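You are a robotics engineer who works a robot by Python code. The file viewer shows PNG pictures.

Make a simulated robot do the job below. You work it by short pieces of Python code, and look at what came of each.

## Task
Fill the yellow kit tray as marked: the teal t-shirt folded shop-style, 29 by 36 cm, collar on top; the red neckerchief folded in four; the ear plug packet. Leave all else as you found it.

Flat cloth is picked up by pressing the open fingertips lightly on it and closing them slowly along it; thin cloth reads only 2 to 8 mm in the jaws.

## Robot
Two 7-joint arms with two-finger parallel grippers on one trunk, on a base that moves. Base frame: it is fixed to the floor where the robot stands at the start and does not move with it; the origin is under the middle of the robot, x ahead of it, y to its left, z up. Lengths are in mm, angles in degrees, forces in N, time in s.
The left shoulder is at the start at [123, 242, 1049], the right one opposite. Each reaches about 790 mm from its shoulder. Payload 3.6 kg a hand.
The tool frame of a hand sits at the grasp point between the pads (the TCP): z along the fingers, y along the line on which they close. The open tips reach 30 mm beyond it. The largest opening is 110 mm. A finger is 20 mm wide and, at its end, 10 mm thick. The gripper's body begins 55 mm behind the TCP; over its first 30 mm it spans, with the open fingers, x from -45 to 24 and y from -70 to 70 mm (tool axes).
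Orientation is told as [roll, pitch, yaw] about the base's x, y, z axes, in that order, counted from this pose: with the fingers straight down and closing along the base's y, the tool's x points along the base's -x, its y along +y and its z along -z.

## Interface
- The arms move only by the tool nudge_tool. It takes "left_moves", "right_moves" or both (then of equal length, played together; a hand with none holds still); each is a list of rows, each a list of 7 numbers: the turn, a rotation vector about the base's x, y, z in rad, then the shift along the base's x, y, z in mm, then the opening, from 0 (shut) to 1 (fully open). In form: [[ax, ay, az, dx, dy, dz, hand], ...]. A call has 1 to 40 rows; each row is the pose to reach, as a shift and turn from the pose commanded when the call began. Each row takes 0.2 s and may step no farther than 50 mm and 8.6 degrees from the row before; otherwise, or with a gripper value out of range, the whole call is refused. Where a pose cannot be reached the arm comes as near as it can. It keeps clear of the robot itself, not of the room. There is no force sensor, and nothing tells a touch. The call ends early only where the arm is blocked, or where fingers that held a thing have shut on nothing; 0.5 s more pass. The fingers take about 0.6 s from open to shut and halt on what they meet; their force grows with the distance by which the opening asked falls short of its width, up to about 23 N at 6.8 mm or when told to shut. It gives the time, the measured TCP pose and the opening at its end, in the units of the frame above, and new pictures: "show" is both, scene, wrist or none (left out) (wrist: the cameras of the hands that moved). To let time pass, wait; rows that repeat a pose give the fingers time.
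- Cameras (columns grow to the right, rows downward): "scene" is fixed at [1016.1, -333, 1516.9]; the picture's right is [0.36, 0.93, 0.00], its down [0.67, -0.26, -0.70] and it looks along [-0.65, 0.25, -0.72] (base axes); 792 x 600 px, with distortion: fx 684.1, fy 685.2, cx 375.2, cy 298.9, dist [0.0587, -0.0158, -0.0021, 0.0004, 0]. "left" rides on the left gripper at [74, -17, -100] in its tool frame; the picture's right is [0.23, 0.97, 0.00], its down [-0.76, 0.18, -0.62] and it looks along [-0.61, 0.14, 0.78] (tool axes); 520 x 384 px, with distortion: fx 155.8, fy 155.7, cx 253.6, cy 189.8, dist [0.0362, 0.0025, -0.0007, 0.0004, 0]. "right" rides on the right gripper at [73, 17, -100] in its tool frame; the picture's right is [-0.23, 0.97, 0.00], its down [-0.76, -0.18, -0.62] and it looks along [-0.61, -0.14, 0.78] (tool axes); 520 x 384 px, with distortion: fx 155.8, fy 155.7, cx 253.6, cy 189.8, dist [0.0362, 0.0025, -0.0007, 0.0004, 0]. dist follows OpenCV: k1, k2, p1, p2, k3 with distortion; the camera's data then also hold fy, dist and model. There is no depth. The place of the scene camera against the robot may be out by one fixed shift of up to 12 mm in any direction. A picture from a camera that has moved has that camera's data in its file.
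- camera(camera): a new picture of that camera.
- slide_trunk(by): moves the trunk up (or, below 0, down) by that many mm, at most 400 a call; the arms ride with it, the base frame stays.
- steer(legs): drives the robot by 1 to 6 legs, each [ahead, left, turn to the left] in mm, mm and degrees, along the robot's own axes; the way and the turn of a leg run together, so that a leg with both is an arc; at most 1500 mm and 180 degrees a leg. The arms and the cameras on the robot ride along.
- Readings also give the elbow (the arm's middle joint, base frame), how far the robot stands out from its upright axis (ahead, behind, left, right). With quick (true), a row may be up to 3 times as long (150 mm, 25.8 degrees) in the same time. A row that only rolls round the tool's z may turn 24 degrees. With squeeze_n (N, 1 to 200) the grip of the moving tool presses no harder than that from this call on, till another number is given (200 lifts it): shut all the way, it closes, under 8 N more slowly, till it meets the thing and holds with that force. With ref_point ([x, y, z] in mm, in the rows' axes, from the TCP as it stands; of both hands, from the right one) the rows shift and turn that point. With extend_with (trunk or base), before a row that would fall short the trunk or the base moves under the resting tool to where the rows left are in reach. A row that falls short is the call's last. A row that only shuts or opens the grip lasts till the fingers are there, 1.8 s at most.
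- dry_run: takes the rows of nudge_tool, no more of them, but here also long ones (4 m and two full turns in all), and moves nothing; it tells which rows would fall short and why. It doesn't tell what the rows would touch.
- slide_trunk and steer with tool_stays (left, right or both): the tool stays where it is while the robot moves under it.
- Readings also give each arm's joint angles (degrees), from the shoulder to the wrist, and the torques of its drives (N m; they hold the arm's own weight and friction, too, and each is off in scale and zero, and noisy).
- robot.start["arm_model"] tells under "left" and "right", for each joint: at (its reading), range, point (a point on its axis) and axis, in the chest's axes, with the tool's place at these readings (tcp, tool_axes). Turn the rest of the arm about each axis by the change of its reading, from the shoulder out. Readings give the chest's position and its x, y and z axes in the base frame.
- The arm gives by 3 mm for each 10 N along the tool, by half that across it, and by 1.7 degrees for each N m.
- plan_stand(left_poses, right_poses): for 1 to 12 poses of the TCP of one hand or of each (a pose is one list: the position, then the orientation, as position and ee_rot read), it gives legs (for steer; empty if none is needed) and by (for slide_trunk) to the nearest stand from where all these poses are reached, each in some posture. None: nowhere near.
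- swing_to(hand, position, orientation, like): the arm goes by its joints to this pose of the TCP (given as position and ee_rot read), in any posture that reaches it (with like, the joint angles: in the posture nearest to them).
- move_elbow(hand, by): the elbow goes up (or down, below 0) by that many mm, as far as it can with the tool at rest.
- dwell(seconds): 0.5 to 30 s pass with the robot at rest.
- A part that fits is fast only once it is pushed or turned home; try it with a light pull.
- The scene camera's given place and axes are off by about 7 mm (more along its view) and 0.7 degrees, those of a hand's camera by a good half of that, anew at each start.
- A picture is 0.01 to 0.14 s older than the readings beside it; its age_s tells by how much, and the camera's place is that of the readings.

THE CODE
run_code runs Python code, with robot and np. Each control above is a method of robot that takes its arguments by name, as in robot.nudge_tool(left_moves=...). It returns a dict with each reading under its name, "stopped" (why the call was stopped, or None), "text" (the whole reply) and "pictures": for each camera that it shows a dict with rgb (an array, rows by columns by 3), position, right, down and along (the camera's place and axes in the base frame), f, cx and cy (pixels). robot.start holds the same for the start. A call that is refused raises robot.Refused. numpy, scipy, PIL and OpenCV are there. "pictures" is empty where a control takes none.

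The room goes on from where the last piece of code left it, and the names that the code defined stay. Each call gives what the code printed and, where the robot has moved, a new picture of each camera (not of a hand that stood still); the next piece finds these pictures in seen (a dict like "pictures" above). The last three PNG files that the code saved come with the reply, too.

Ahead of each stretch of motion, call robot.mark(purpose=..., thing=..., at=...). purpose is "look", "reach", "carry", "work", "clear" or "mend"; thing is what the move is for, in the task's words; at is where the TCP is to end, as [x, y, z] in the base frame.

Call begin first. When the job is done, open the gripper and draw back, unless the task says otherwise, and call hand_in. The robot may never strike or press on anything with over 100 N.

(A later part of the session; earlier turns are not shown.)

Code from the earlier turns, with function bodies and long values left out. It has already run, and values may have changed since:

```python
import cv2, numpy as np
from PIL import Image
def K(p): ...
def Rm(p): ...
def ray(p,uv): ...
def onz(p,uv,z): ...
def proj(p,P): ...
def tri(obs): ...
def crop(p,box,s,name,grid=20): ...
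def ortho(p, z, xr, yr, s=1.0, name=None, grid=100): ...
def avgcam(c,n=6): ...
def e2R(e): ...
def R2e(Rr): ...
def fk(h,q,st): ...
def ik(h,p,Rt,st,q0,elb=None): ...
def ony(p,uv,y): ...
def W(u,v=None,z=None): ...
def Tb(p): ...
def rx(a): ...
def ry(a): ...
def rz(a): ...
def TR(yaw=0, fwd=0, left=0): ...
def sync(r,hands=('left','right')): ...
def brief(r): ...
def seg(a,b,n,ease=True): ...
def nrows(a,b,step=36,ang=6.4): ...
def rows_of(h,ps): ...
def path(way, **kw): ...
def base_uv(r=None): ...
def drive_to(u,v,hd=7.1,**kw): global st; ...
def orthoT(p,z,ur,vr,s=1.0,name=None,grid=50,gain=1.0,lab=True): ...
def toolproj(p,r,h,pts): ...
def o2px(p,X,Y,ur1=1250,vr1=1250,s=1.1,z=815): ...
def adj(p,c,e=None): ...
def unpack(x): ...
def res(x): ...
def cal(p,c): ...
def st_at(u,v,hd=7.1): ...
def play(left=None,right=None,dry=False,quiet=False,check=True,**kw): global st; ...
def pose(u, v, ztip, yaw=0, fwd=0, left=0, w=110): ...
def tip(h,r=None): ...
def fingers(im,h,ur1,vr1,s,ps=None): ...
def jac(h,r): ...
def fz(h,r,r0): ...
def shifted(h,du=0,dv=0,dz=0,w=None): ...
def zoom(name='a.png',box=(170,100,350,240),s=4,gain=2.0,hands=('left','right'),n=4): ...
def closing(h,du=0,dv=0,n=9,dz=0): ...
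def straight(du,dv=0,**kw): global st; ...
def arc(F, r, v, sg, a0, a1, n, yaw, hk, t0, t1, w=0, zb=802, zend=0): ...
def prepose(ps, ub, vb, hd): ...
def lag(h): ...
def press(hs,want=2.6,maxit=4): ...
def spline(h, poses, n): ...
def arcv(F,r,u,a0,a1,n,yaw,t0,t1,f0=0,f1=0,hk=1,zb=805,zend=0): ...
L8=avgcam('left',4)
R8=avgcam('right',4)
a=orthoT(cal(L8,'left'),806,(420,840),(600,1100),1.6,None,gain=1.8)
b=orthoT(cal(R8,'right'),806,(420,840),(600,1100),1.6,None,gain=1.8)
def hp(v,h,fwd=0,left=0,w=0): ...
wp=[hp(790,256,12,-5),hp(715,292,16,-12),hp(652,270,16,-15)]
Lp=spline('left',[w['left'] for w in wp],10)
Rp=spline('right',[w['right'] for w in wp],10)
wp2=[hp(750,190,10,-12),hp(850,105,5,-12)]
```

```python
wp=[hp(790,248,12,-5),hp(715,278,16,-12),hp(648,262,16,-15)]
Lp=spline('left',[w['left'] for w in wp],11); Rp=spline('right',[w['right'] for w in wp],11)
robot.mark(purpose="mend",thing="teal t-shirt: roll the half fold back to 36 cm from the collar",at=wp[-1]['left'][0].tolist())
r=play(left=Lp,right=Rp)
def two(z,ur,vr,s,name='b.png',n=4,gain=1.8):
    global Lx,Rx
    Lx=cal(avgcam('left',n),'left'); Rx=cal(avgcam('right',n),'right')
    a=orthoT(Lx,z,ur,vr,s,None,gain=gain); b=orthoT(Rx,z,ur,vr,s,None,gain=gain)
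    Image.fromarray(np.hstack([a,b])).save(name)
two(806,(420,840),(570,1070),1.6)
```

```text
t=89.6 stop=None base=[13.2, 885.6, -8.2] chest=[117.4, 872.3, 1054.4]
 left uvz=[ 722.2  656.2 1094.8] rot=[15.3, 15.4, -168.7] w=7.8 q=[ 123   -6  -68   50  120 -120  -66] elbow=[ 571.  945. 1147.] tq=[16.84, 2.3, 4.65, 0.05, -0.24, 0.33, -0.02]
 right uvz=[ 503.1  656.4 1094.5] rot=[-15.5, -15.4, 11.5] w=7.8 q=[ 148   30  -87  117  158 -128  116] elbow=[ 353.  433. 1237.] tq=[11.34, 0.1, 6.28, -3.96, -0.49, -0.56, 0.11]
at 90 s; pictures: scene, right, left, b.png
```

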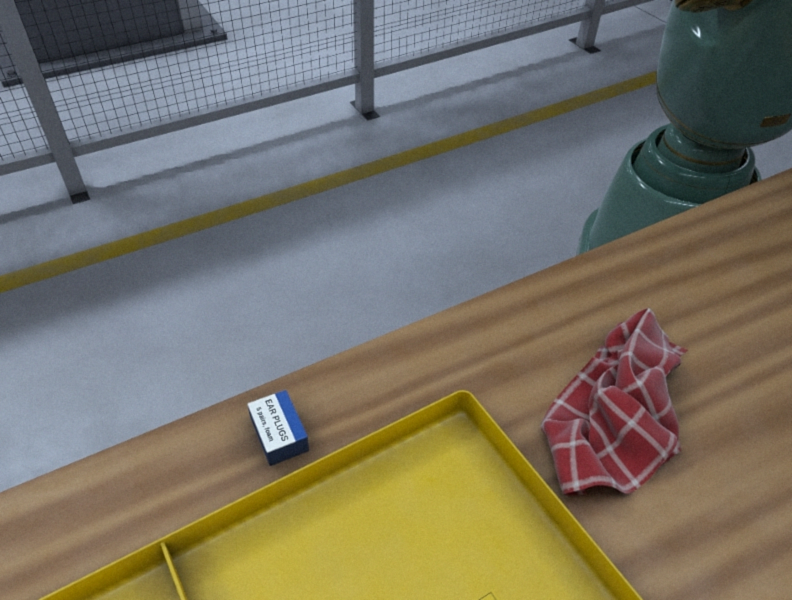

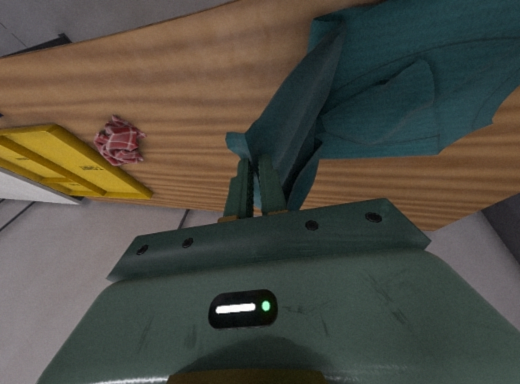

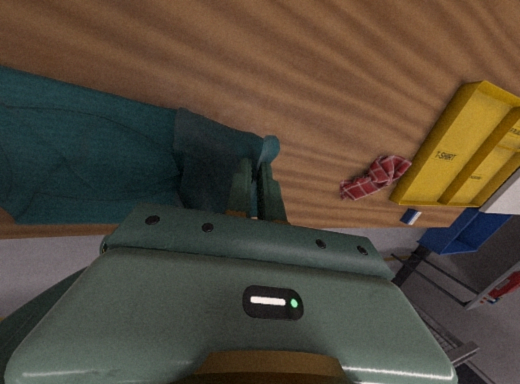

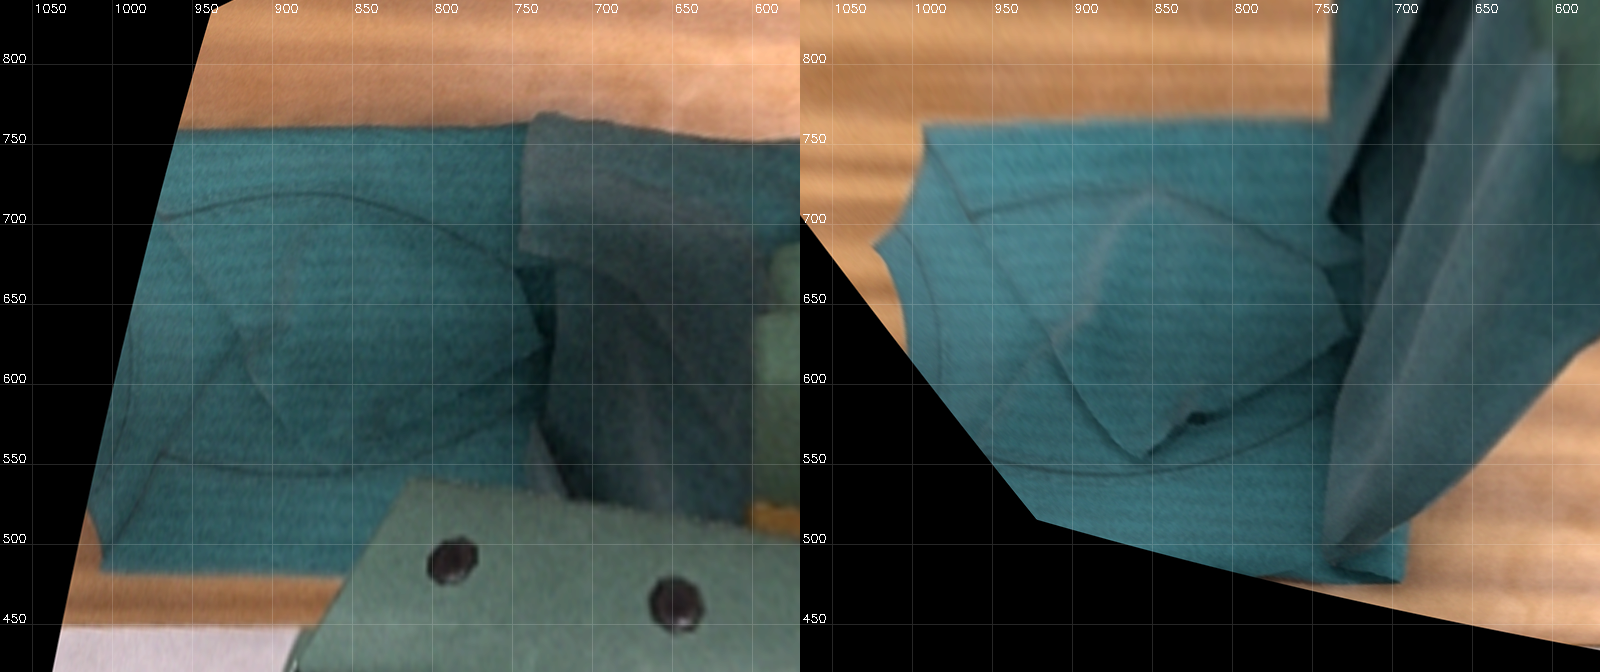

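```python
def hp2(v,h,fl,ll,fr,lr): return {'left':pose(730,v,805+h,-180,fl,ll,0),'right':pose(511,v,805+h,0,fr,lr,0)}
wp=[hp2(600,278,20,-22,16,-8),hp2(520,256,24,-32,16,0)]
Lp=spline('left',[w['left'] for w in wp],7); Rp=spline('right',[w['right'] for w in wp],7)
robot.mark(purpose="mend",thing="teal t-shirt: open the misplaced crease",at=wp[-1]['left'][0].tolist())
r=play(left=Lp,right=Rp)
two(806,(420,840),(570,1070),1.6)
```

```text
t=92.5 stop=None base=[13.2, 885.6, -8.2] chest=[117.6, 872.1, 1053.9]
 left uvz=[ 717.6  535.3 1084.2] rot=[34.2, 20.1, -159.8] w=7.6 q=[122 -22 -67  34  95 -89 -76] elbow=[ 528.  874. 1132.] tq=[15.73, 3.21, 3.91, 0.78, -0.17, 0.6, -0.04]
 right uvz=[ 503.   520.7 1089.5] rot=[-0.1, -16.2, 7.3] w=7.8 q=[ 136   58  -79  117  155 -129   95] elbow=[ 272.  330. 1146.] tq=[10.98, -3.46, 6.75, -2.74, -0.41, -0.28, 0.24]
at 93 s; pictures: scene, right, left, b.png
```

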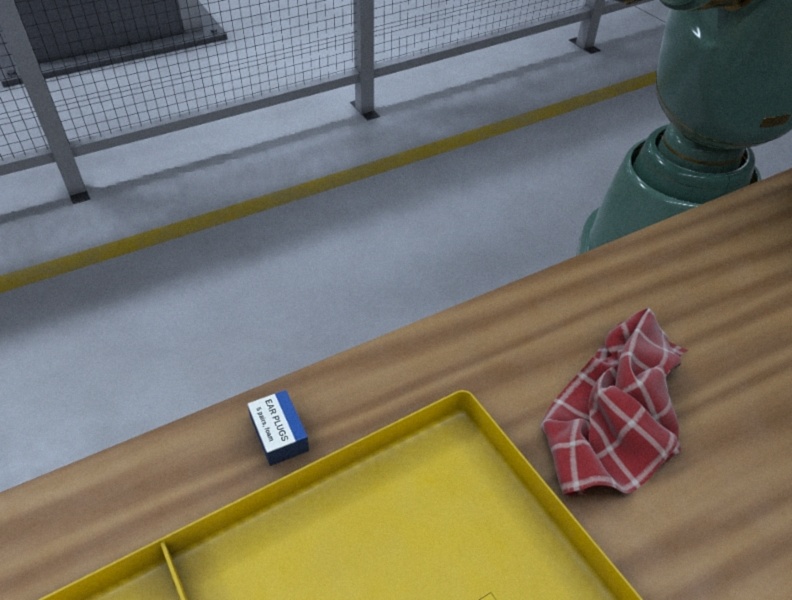

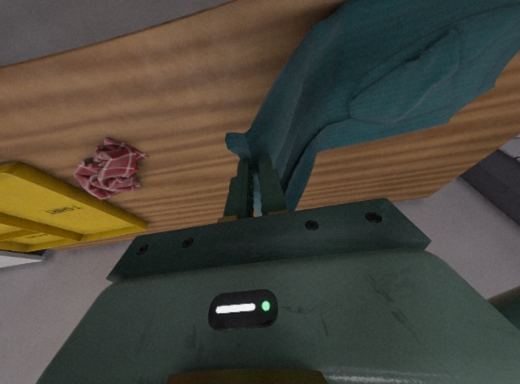

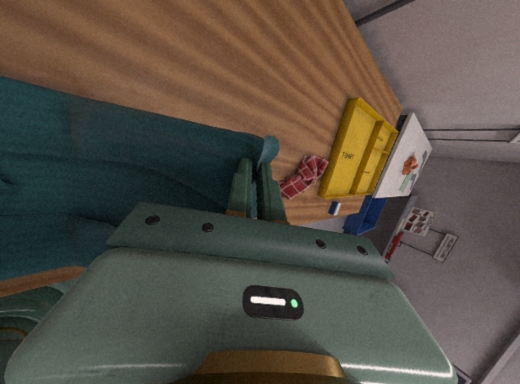

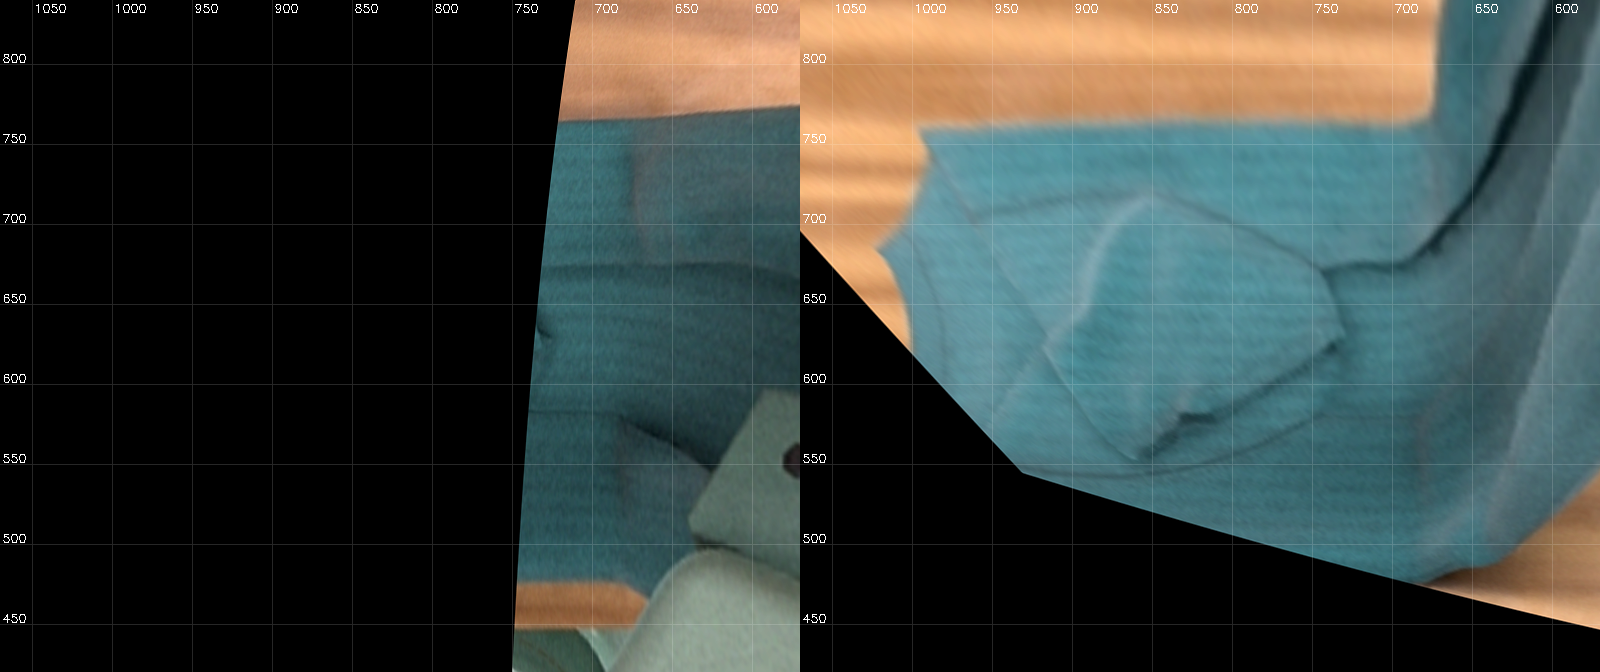

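```python
wp=[hp2(548,222,20,-26,14,0),hp2(645,256,16,-15,14,-8),hp2(750,205,10,-12,10,-12),hp2(840,120,5,-12,5,-12)]
Lp=spline('left',[w['left'] for w in wp],16); Rp=spline('right',[w['right'] for w in wp],16)
robot.mark(purpose="work",thing="teal t-shirt: fold the hem up to the shoulders",at=pose(730,940,832,-180)[0].tolist())
r=play(left=Lp,right=Rp)
two(806,(420,840),(570,1070),1.6)
```

```text
t=96.5 stop=None base=[13.3, 885.6, -8.2] chest=[117.7, 872.3, 1054.1]
 left uvz=[727.6 847.2 954.3] rot=[11.8, 5.0, -171.8] w=7.3 q=[ 103   31  -68   92  127 -121  -63] elbow=[ 614. 1140. 1041.] tq=[16.42, 0.07, 6.65, -0.17, 0.05, 0.18, -0.05]
 right uvz=[508.2 847.2 954.1] rot=[-12.0, -5.0, 8.3] w=7.6 q=[ 132   -6  -93  102  145 -112  126] elbow=[ 464.  601. 1179.] tq=[11.53, 3.75, 7.79, -2.51, -0.41, -0.28, 0.11]
at 101 s; pictures: scene, right, left, b.png
```

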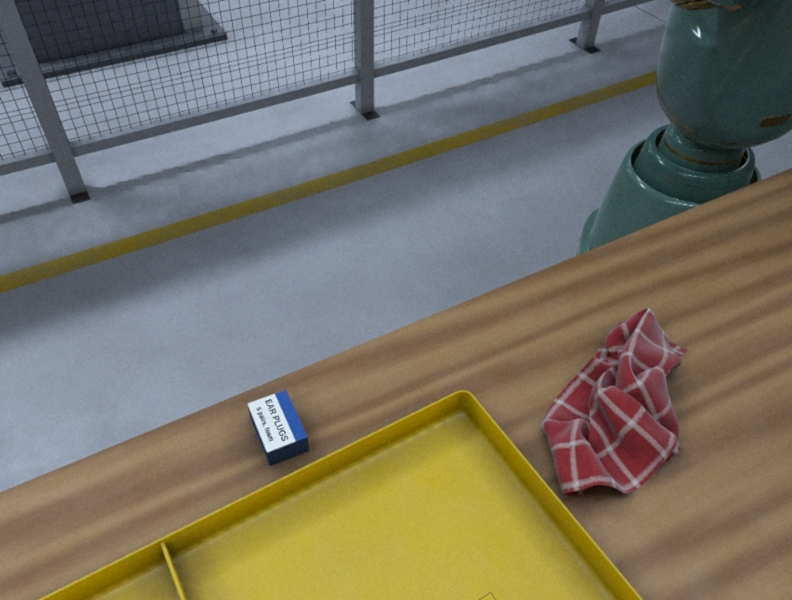

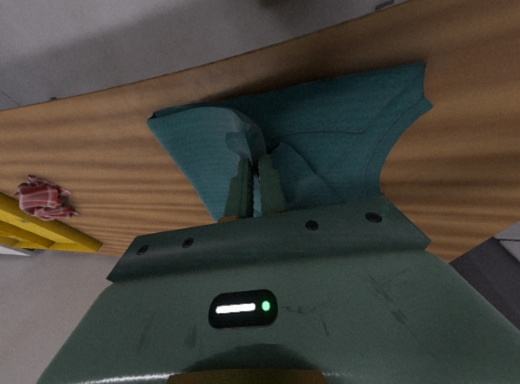

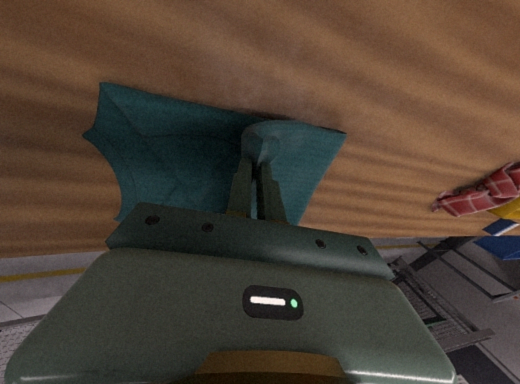

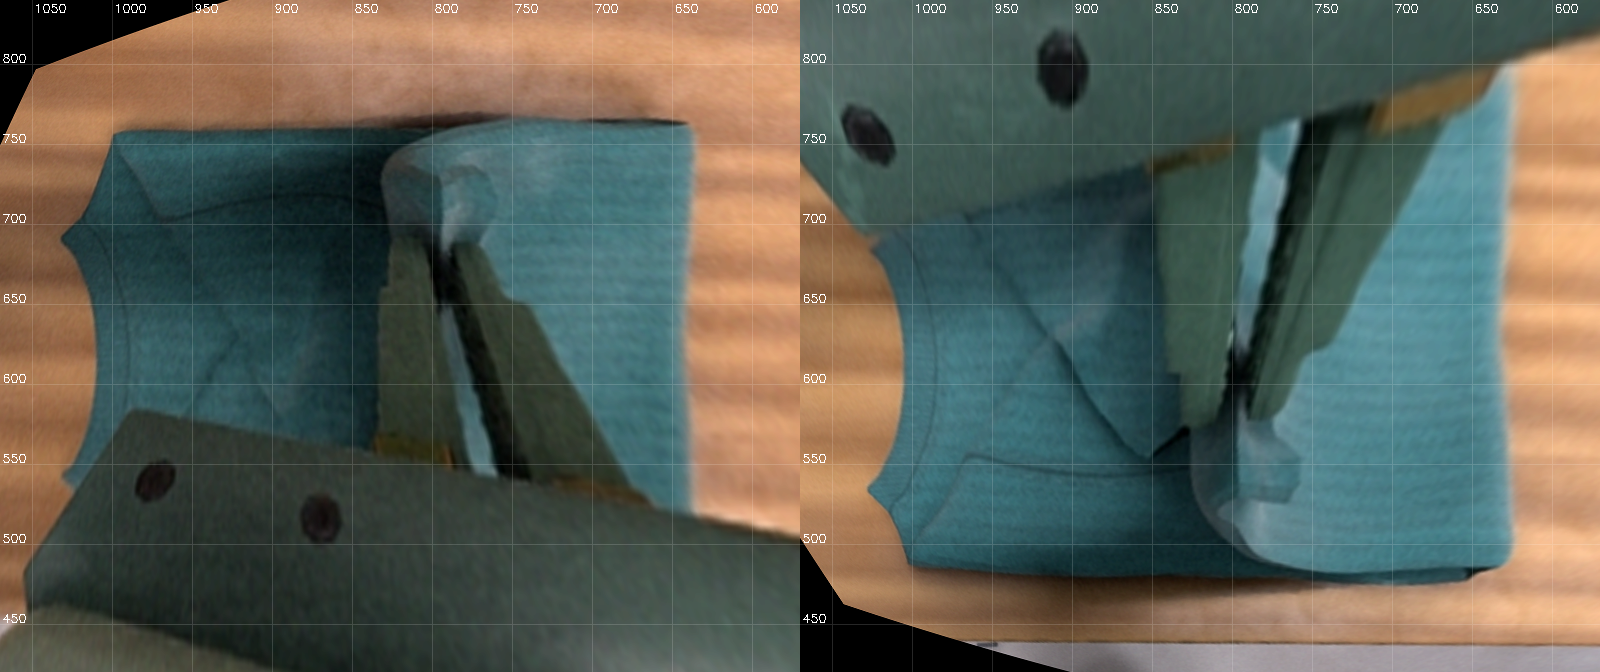

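```python
r=straight(0,150,tool_stays='both')
wp=[hp2(900,62,0,-18,0,-18),hp2(938,30,0,-22,0,-22)]
Lp=spline('left',[w['left'] for w in wp],7); Rp=spline('right',[w['right'] for w in wp],7)
r=play(left=Lp,right=Rp)
two(815,(420,840),(600,1100),1.6)
```

```text
left cmd-meas [-0.1 -1.7  0. ]
right cmd-meas [-0.3 -1.1  0.2]
t=109.0 stop=None base=[-4.5, 1036.7, -8.2] chest=[99.3, 1021.6, 1054.4]
 left uvz=[727.5 847.9 954.2] rot=[12.0, 5.0, -171.8] w=7.3 q=[ 106    4  -69   65  118 -117  -66] elbow=[ 607. 1144. 1054.] tq=[17.97, -0.18, 5.94, 0.62, -0.05, 0.2, -0.03]
 right uvz=[508.7 847.3 954. ] rot=[-12.2, -4.7, 8.3] w=7.6 q=[ 130   21  -94  121  143 -116  120] elbow=[ 424.  607. 1165.] tq=[12.5, 0.39, 7.54, -2.07, -0.37, -0.33, 0.14]
base uv (array([ 123.7, 1029.3]), -8.2)
t=110.8 stop=None base=[-4.5, 1036.7, -8.2] chest=[99.2, 1021.7, 1054.5]
 left uvz=[730.  949.2 863. ] rot=[21.8, -0.1, -172.9] w=7.3 q=[  87   26  -62   88  112 -105  -77] elbow=[ 605. 1270.  963.] tq=[16.93, -0.06, 6.32, 1.33, 0.24, 0.28, -0.05]
 right uvz=[511.6 949.7 862.7] rot=[-22.0, 0.1, 7.0] w=7.3 q=[ 123   -6 -104  103  140 -114  128] elbow=[ 482.  747. 1127.] tq=[12.69, 1.67, 7.66, -1.6, -0.15, -0.43, 0.15]
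at 111 s; pictures: scene, right, left, b.png
```

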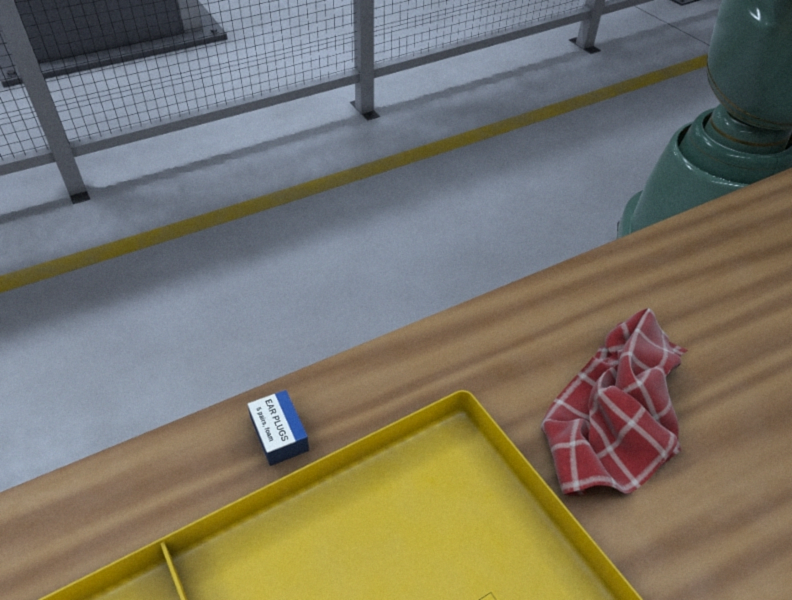

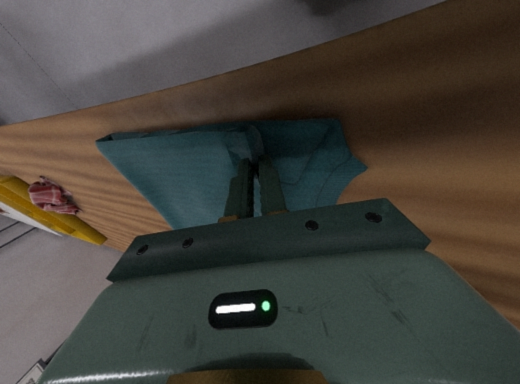

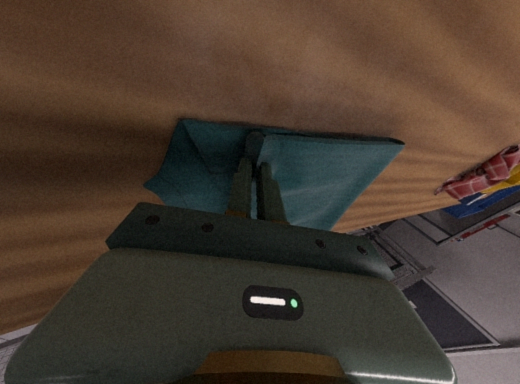

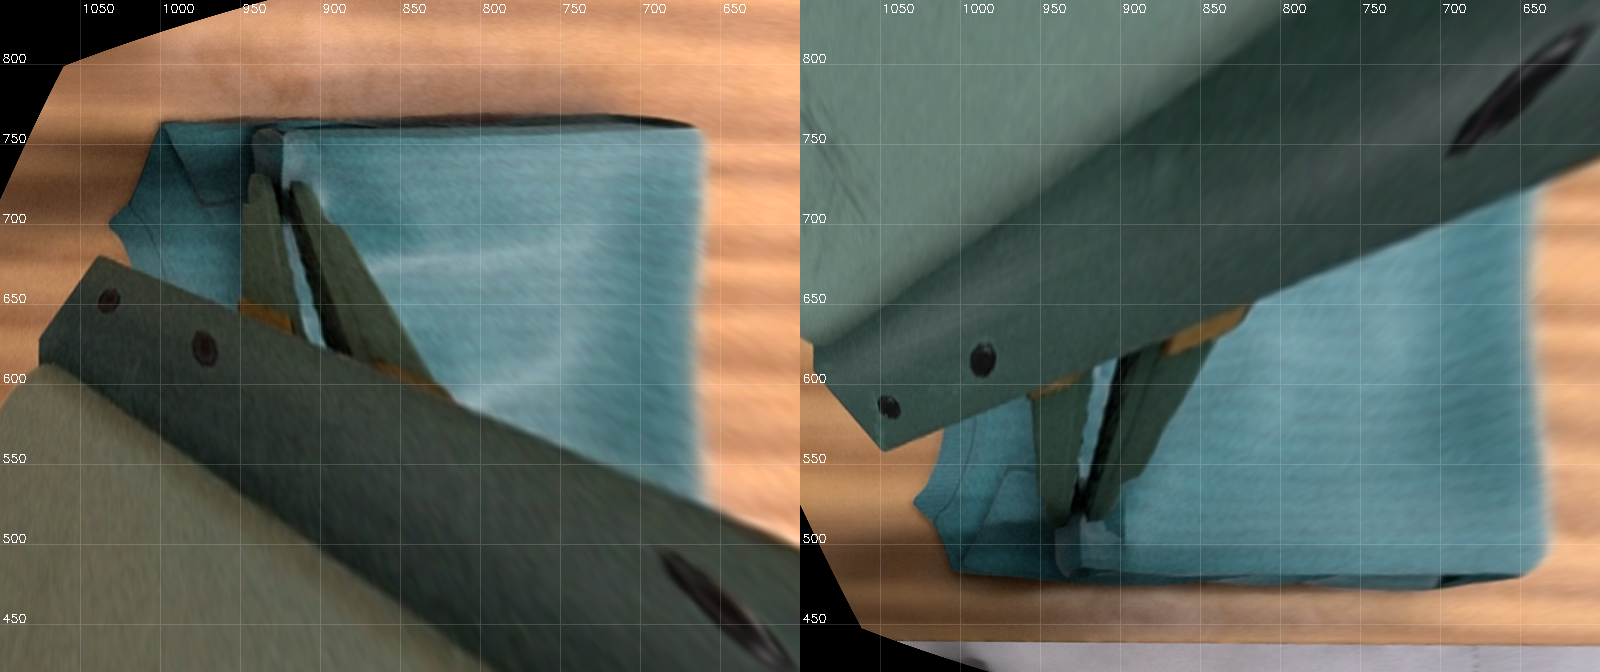

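```python
robot.mark(purpose="work",thing="teal t-shirt: let go of the hem and smooth it flat",at=pose(730,1015,818,-180)[0].tolist())
pp=path([dict(hp(942,22,0,-22,0),n=1),dict(hp(945,22,0,-22,26),n=2),dict(hp(972,20,0,-18,26),n=3),dict(hp(968,50,0,-14,20),n=2)])
r=play(**pp)
two(815,(420,840),(600,1100),1.6)
```

```text
t=113.7 stop=None base=[-4.5, 1036.7, -8.2] chest=[99.1, 1022.0, 1054.8]
 left uvz=[729.3 975.1 883.9] rot=[14.0, 0.1, -172.8] w=19.7 q=[  93   28  -66   88  119 -114  -70] elbow=[ 611. 1274.  993.] tq=[15.82, 0.13, 6.66, 1.5, 0.02, 0.33, 0.0]
 right uvz=[511.3 975.5 884. ] rot=[-14.2, 0.2, 7.0] w=19.4 q=[ 122   -5  -98  103  139 -112  126] elbow=[ 482.  740. 1125.] tq=[12.85, 1.36, 7.89, -1.35, -0.29, -0.31, 0.12]
at 114 s; pictures: scene, right, left, b.png
```

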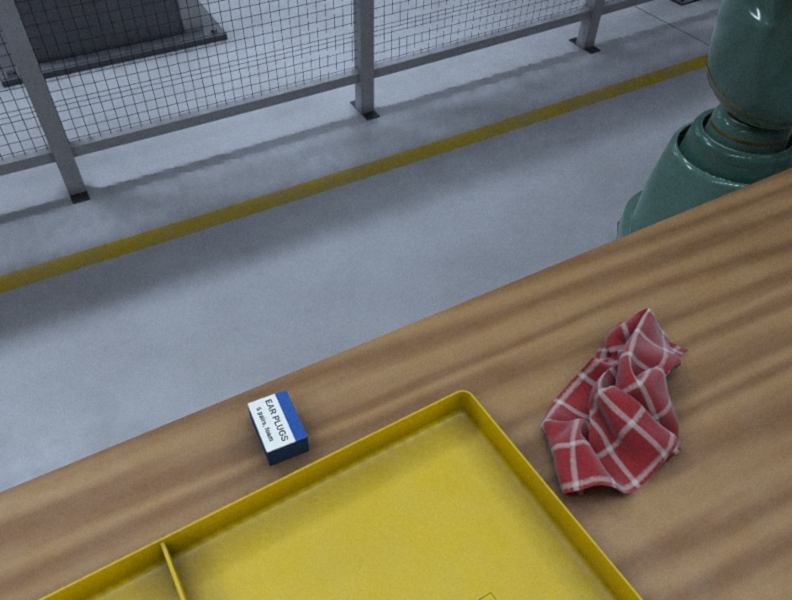

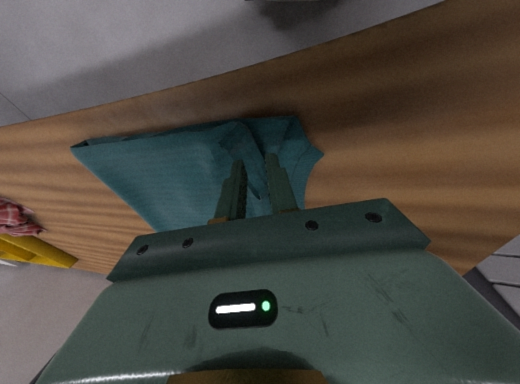

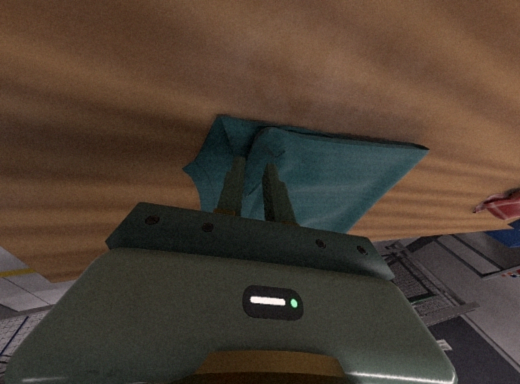

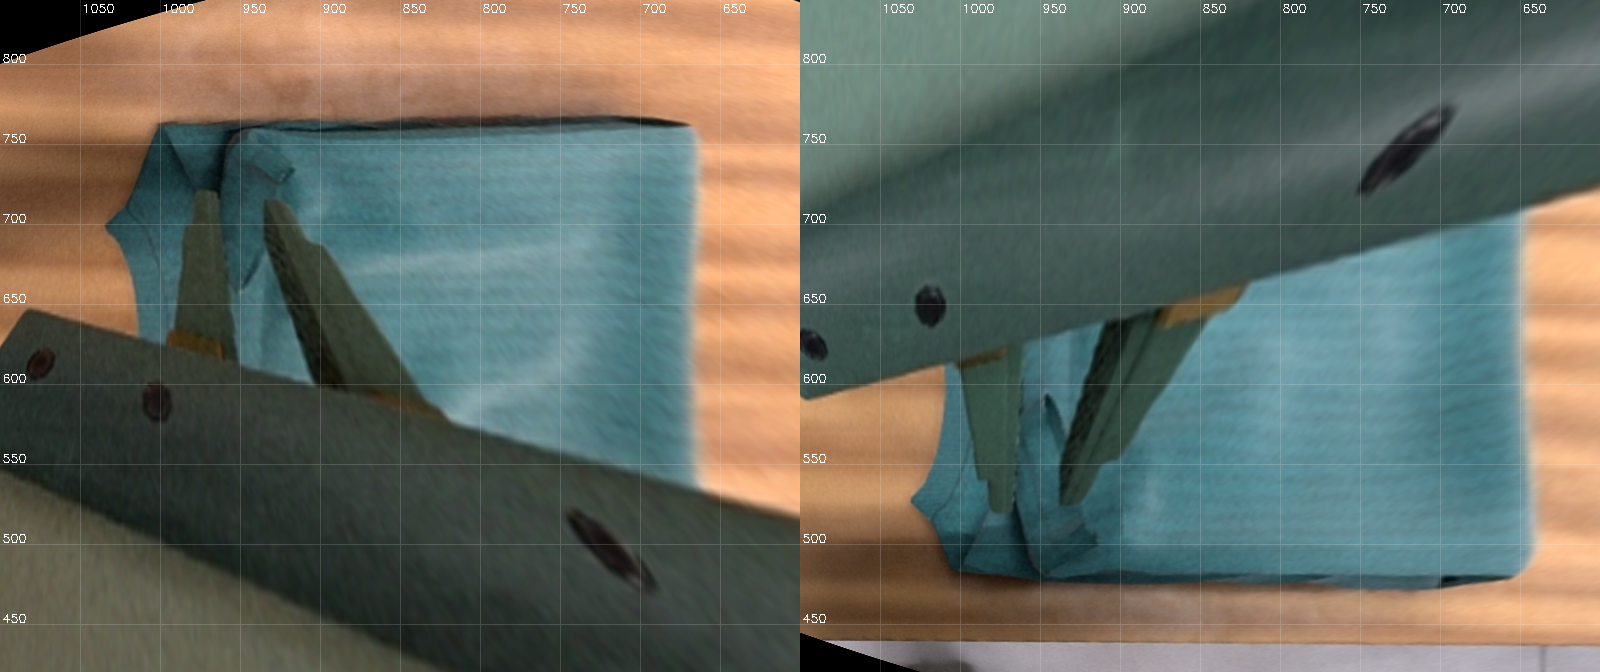

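```python
pp=path([dict(hp(890,48,0,-14,0),n=3),dict(hp(878,16,0,-16,0),n=2),dict(hp(1008,12,0,-10,0),n=8)])
r=play(**pp)
two(815,(420,840),(600,1100),1.6)
```

```text
t=116.7 stop=None base=[-4.5, 1036.7, -8.2] chest=[99.5, 1022.1, 1053.9]
 left uvz=[ 728.8 1013.6  846.7] rot=[10.1, 0.0, -172.9] w=0.0 q=[  90   33  -68   92  117 -114  -72] elbow=[ 602. 1301.  978.] tq=[16.34, 0.6, 6.9, 0.67, 0.14, 0.08, -0.03]
 right uvz=[ 511.  1014.   846.6] rot=[-10.3, 0.2, 7.2] w=0.0 q=[ 115  -10  -99   98  132 -109  126] elbow=[ 490.  763. 1085.] tq=[12.64, 1.45, 8.53, -0.45, -0.35, -0.13, 0.13]
at 118 s; pictures: scene, right, left, b.png
```

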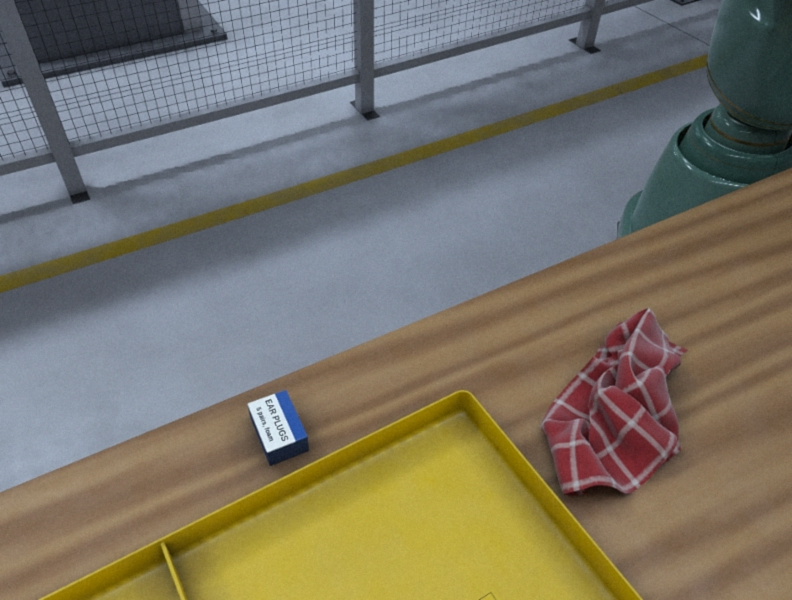

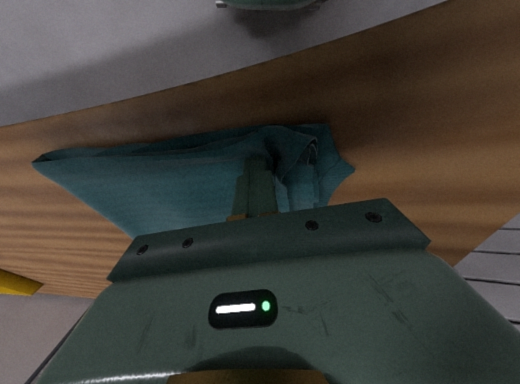

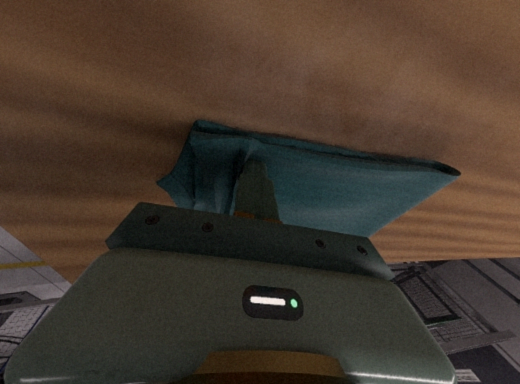

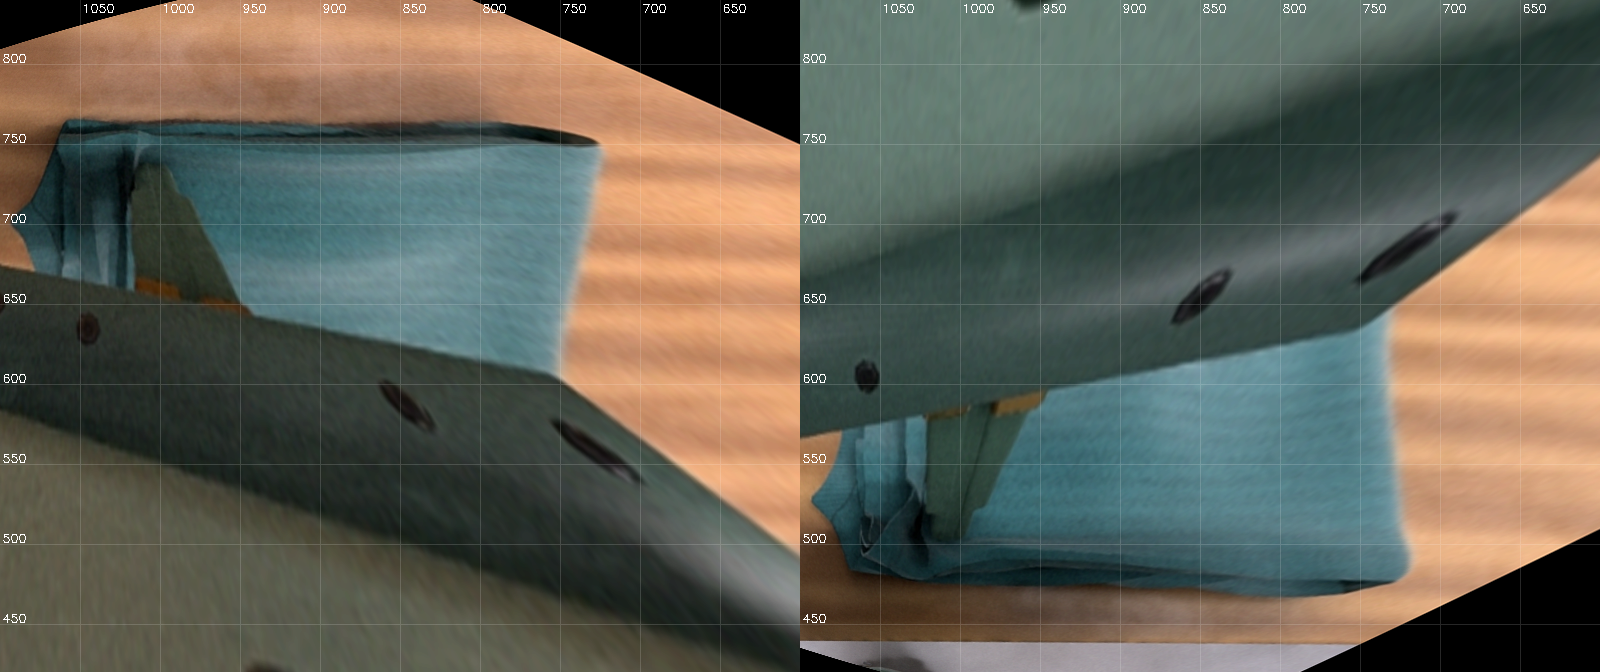

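```python
ims=[]
for p,b in((Lx,(140,100,300,230)),(Rx,(220,100,380,230))):
    ims.append(crop(np.clip(255*(p['rgb']/255.)**.7*1.7,0,255).astype(np.uint8),b,5,'a.png',20))
Image.fromarray(np.hstack(ims)).save('a.png')
ims=[]
for p,b in((Lx,(130,100,480,240)),(Rx,(20,100,370,240))):
    ims.append(crop(np.clip(255*(p['rgb']/255.)**.7*1.7,0,255).astype(np.uint8),b,4.4,'b.png',20))
Image.fromarray(np.vstack(ims)).save('b.png')
```

```text
at 118 s; pictures: a.png, b.png
```

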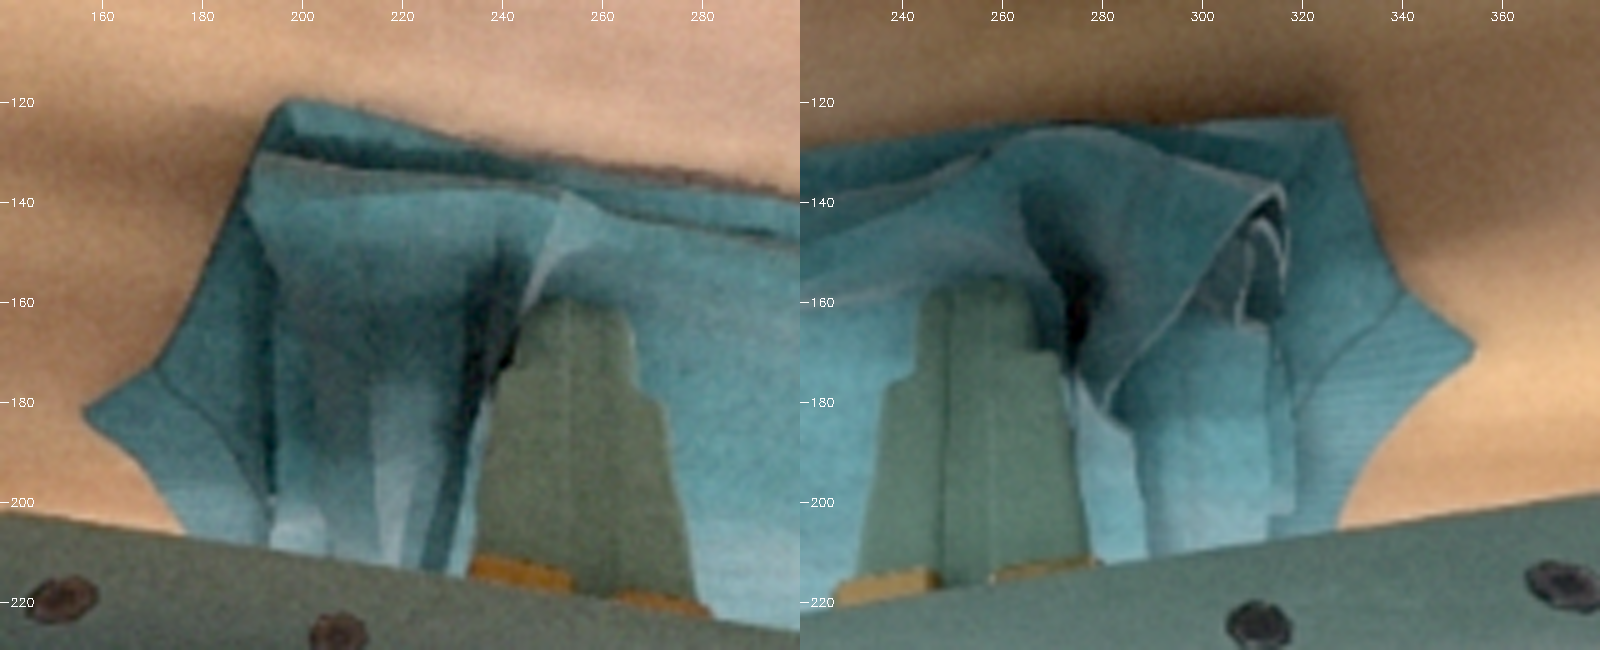

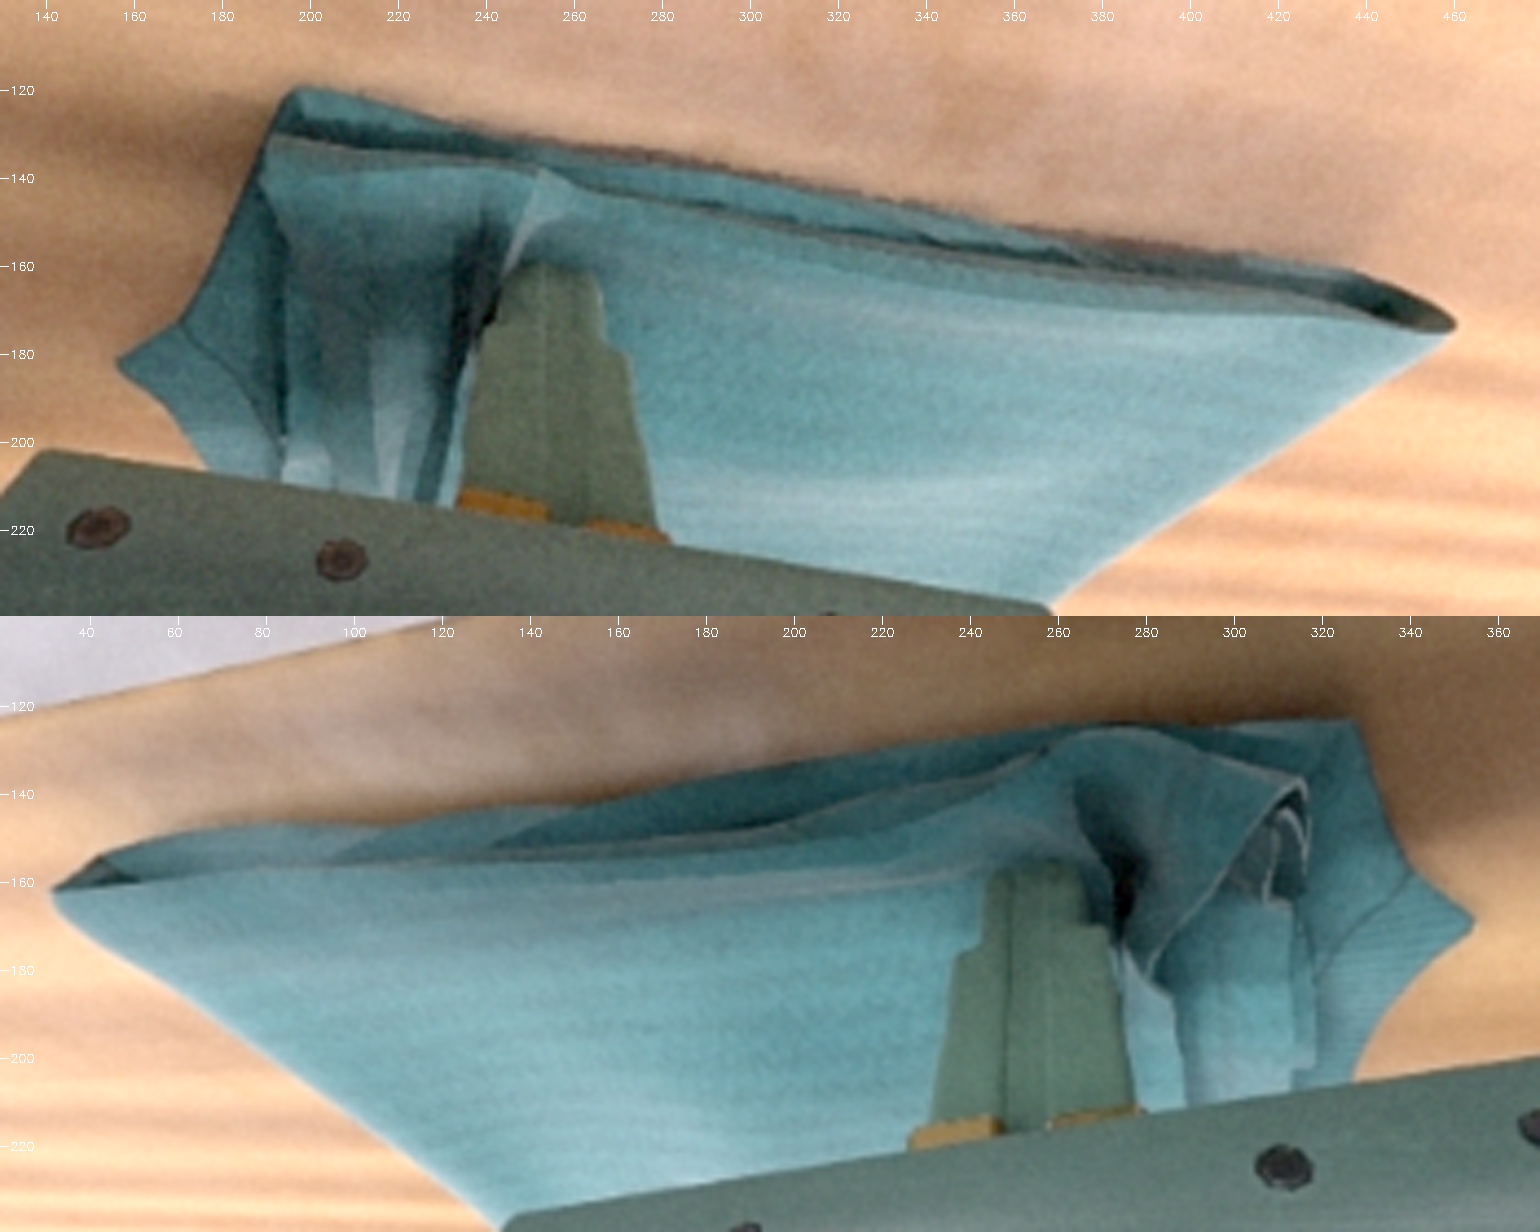

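```python
robot.mark(purpose="reach",thing="teal t-shirt: shoulders and hem together",at=pose(730,1040,815,-180)[0].tolist())
pp=path([dict(hp(1000,35,0,-8,0),n=1),dict(hp(1000,120,0,0,60),n=4)])
r=play(**pp)
two(815,(420,840),(680,1140),1.75,n=6)
ims=[]
for p,b in((Lx,(150,70,400,220)),(Rx,(110,70,360,220))):
    ims.append(crop(np.clip(255*(p['rgb']/255.)**.7*1.7,0,255).astype(np.uint8),b,4.4,'a.png',20))
Image.fromarray(np.vstack(ims)).save('a.png')
```

```text
t=119.2 stop=None base=[-4.5, 1036.7, -8.2] chest=[99.3, 1022.1, 1054.6]
 left uvz=[ 729.9 1000.1  955. ] rot=[0.0, -0.1, -172.8] w=59.7 q=[ 111   25  -78   82  139 -131  -60] elbow=[ 617. 1257. 1076.] tq=[16.42, 0.42, 6.81, -0.24, -0.04, 0.12, -0.11]
 right uvz=[ 511.  1000.7  955.4] rot=[-0.2, 0.0, 7.2] w=59.9 q=[ 124    0  -87  103  142 -109  124] elbow=[ 475.  714. 1140.] tq=[13.24, 1.48, 7.95, -1.9, -0.27, -0.22, 0.16]
at 119 s; pictures: scene, right, left, b.png, a.png
```

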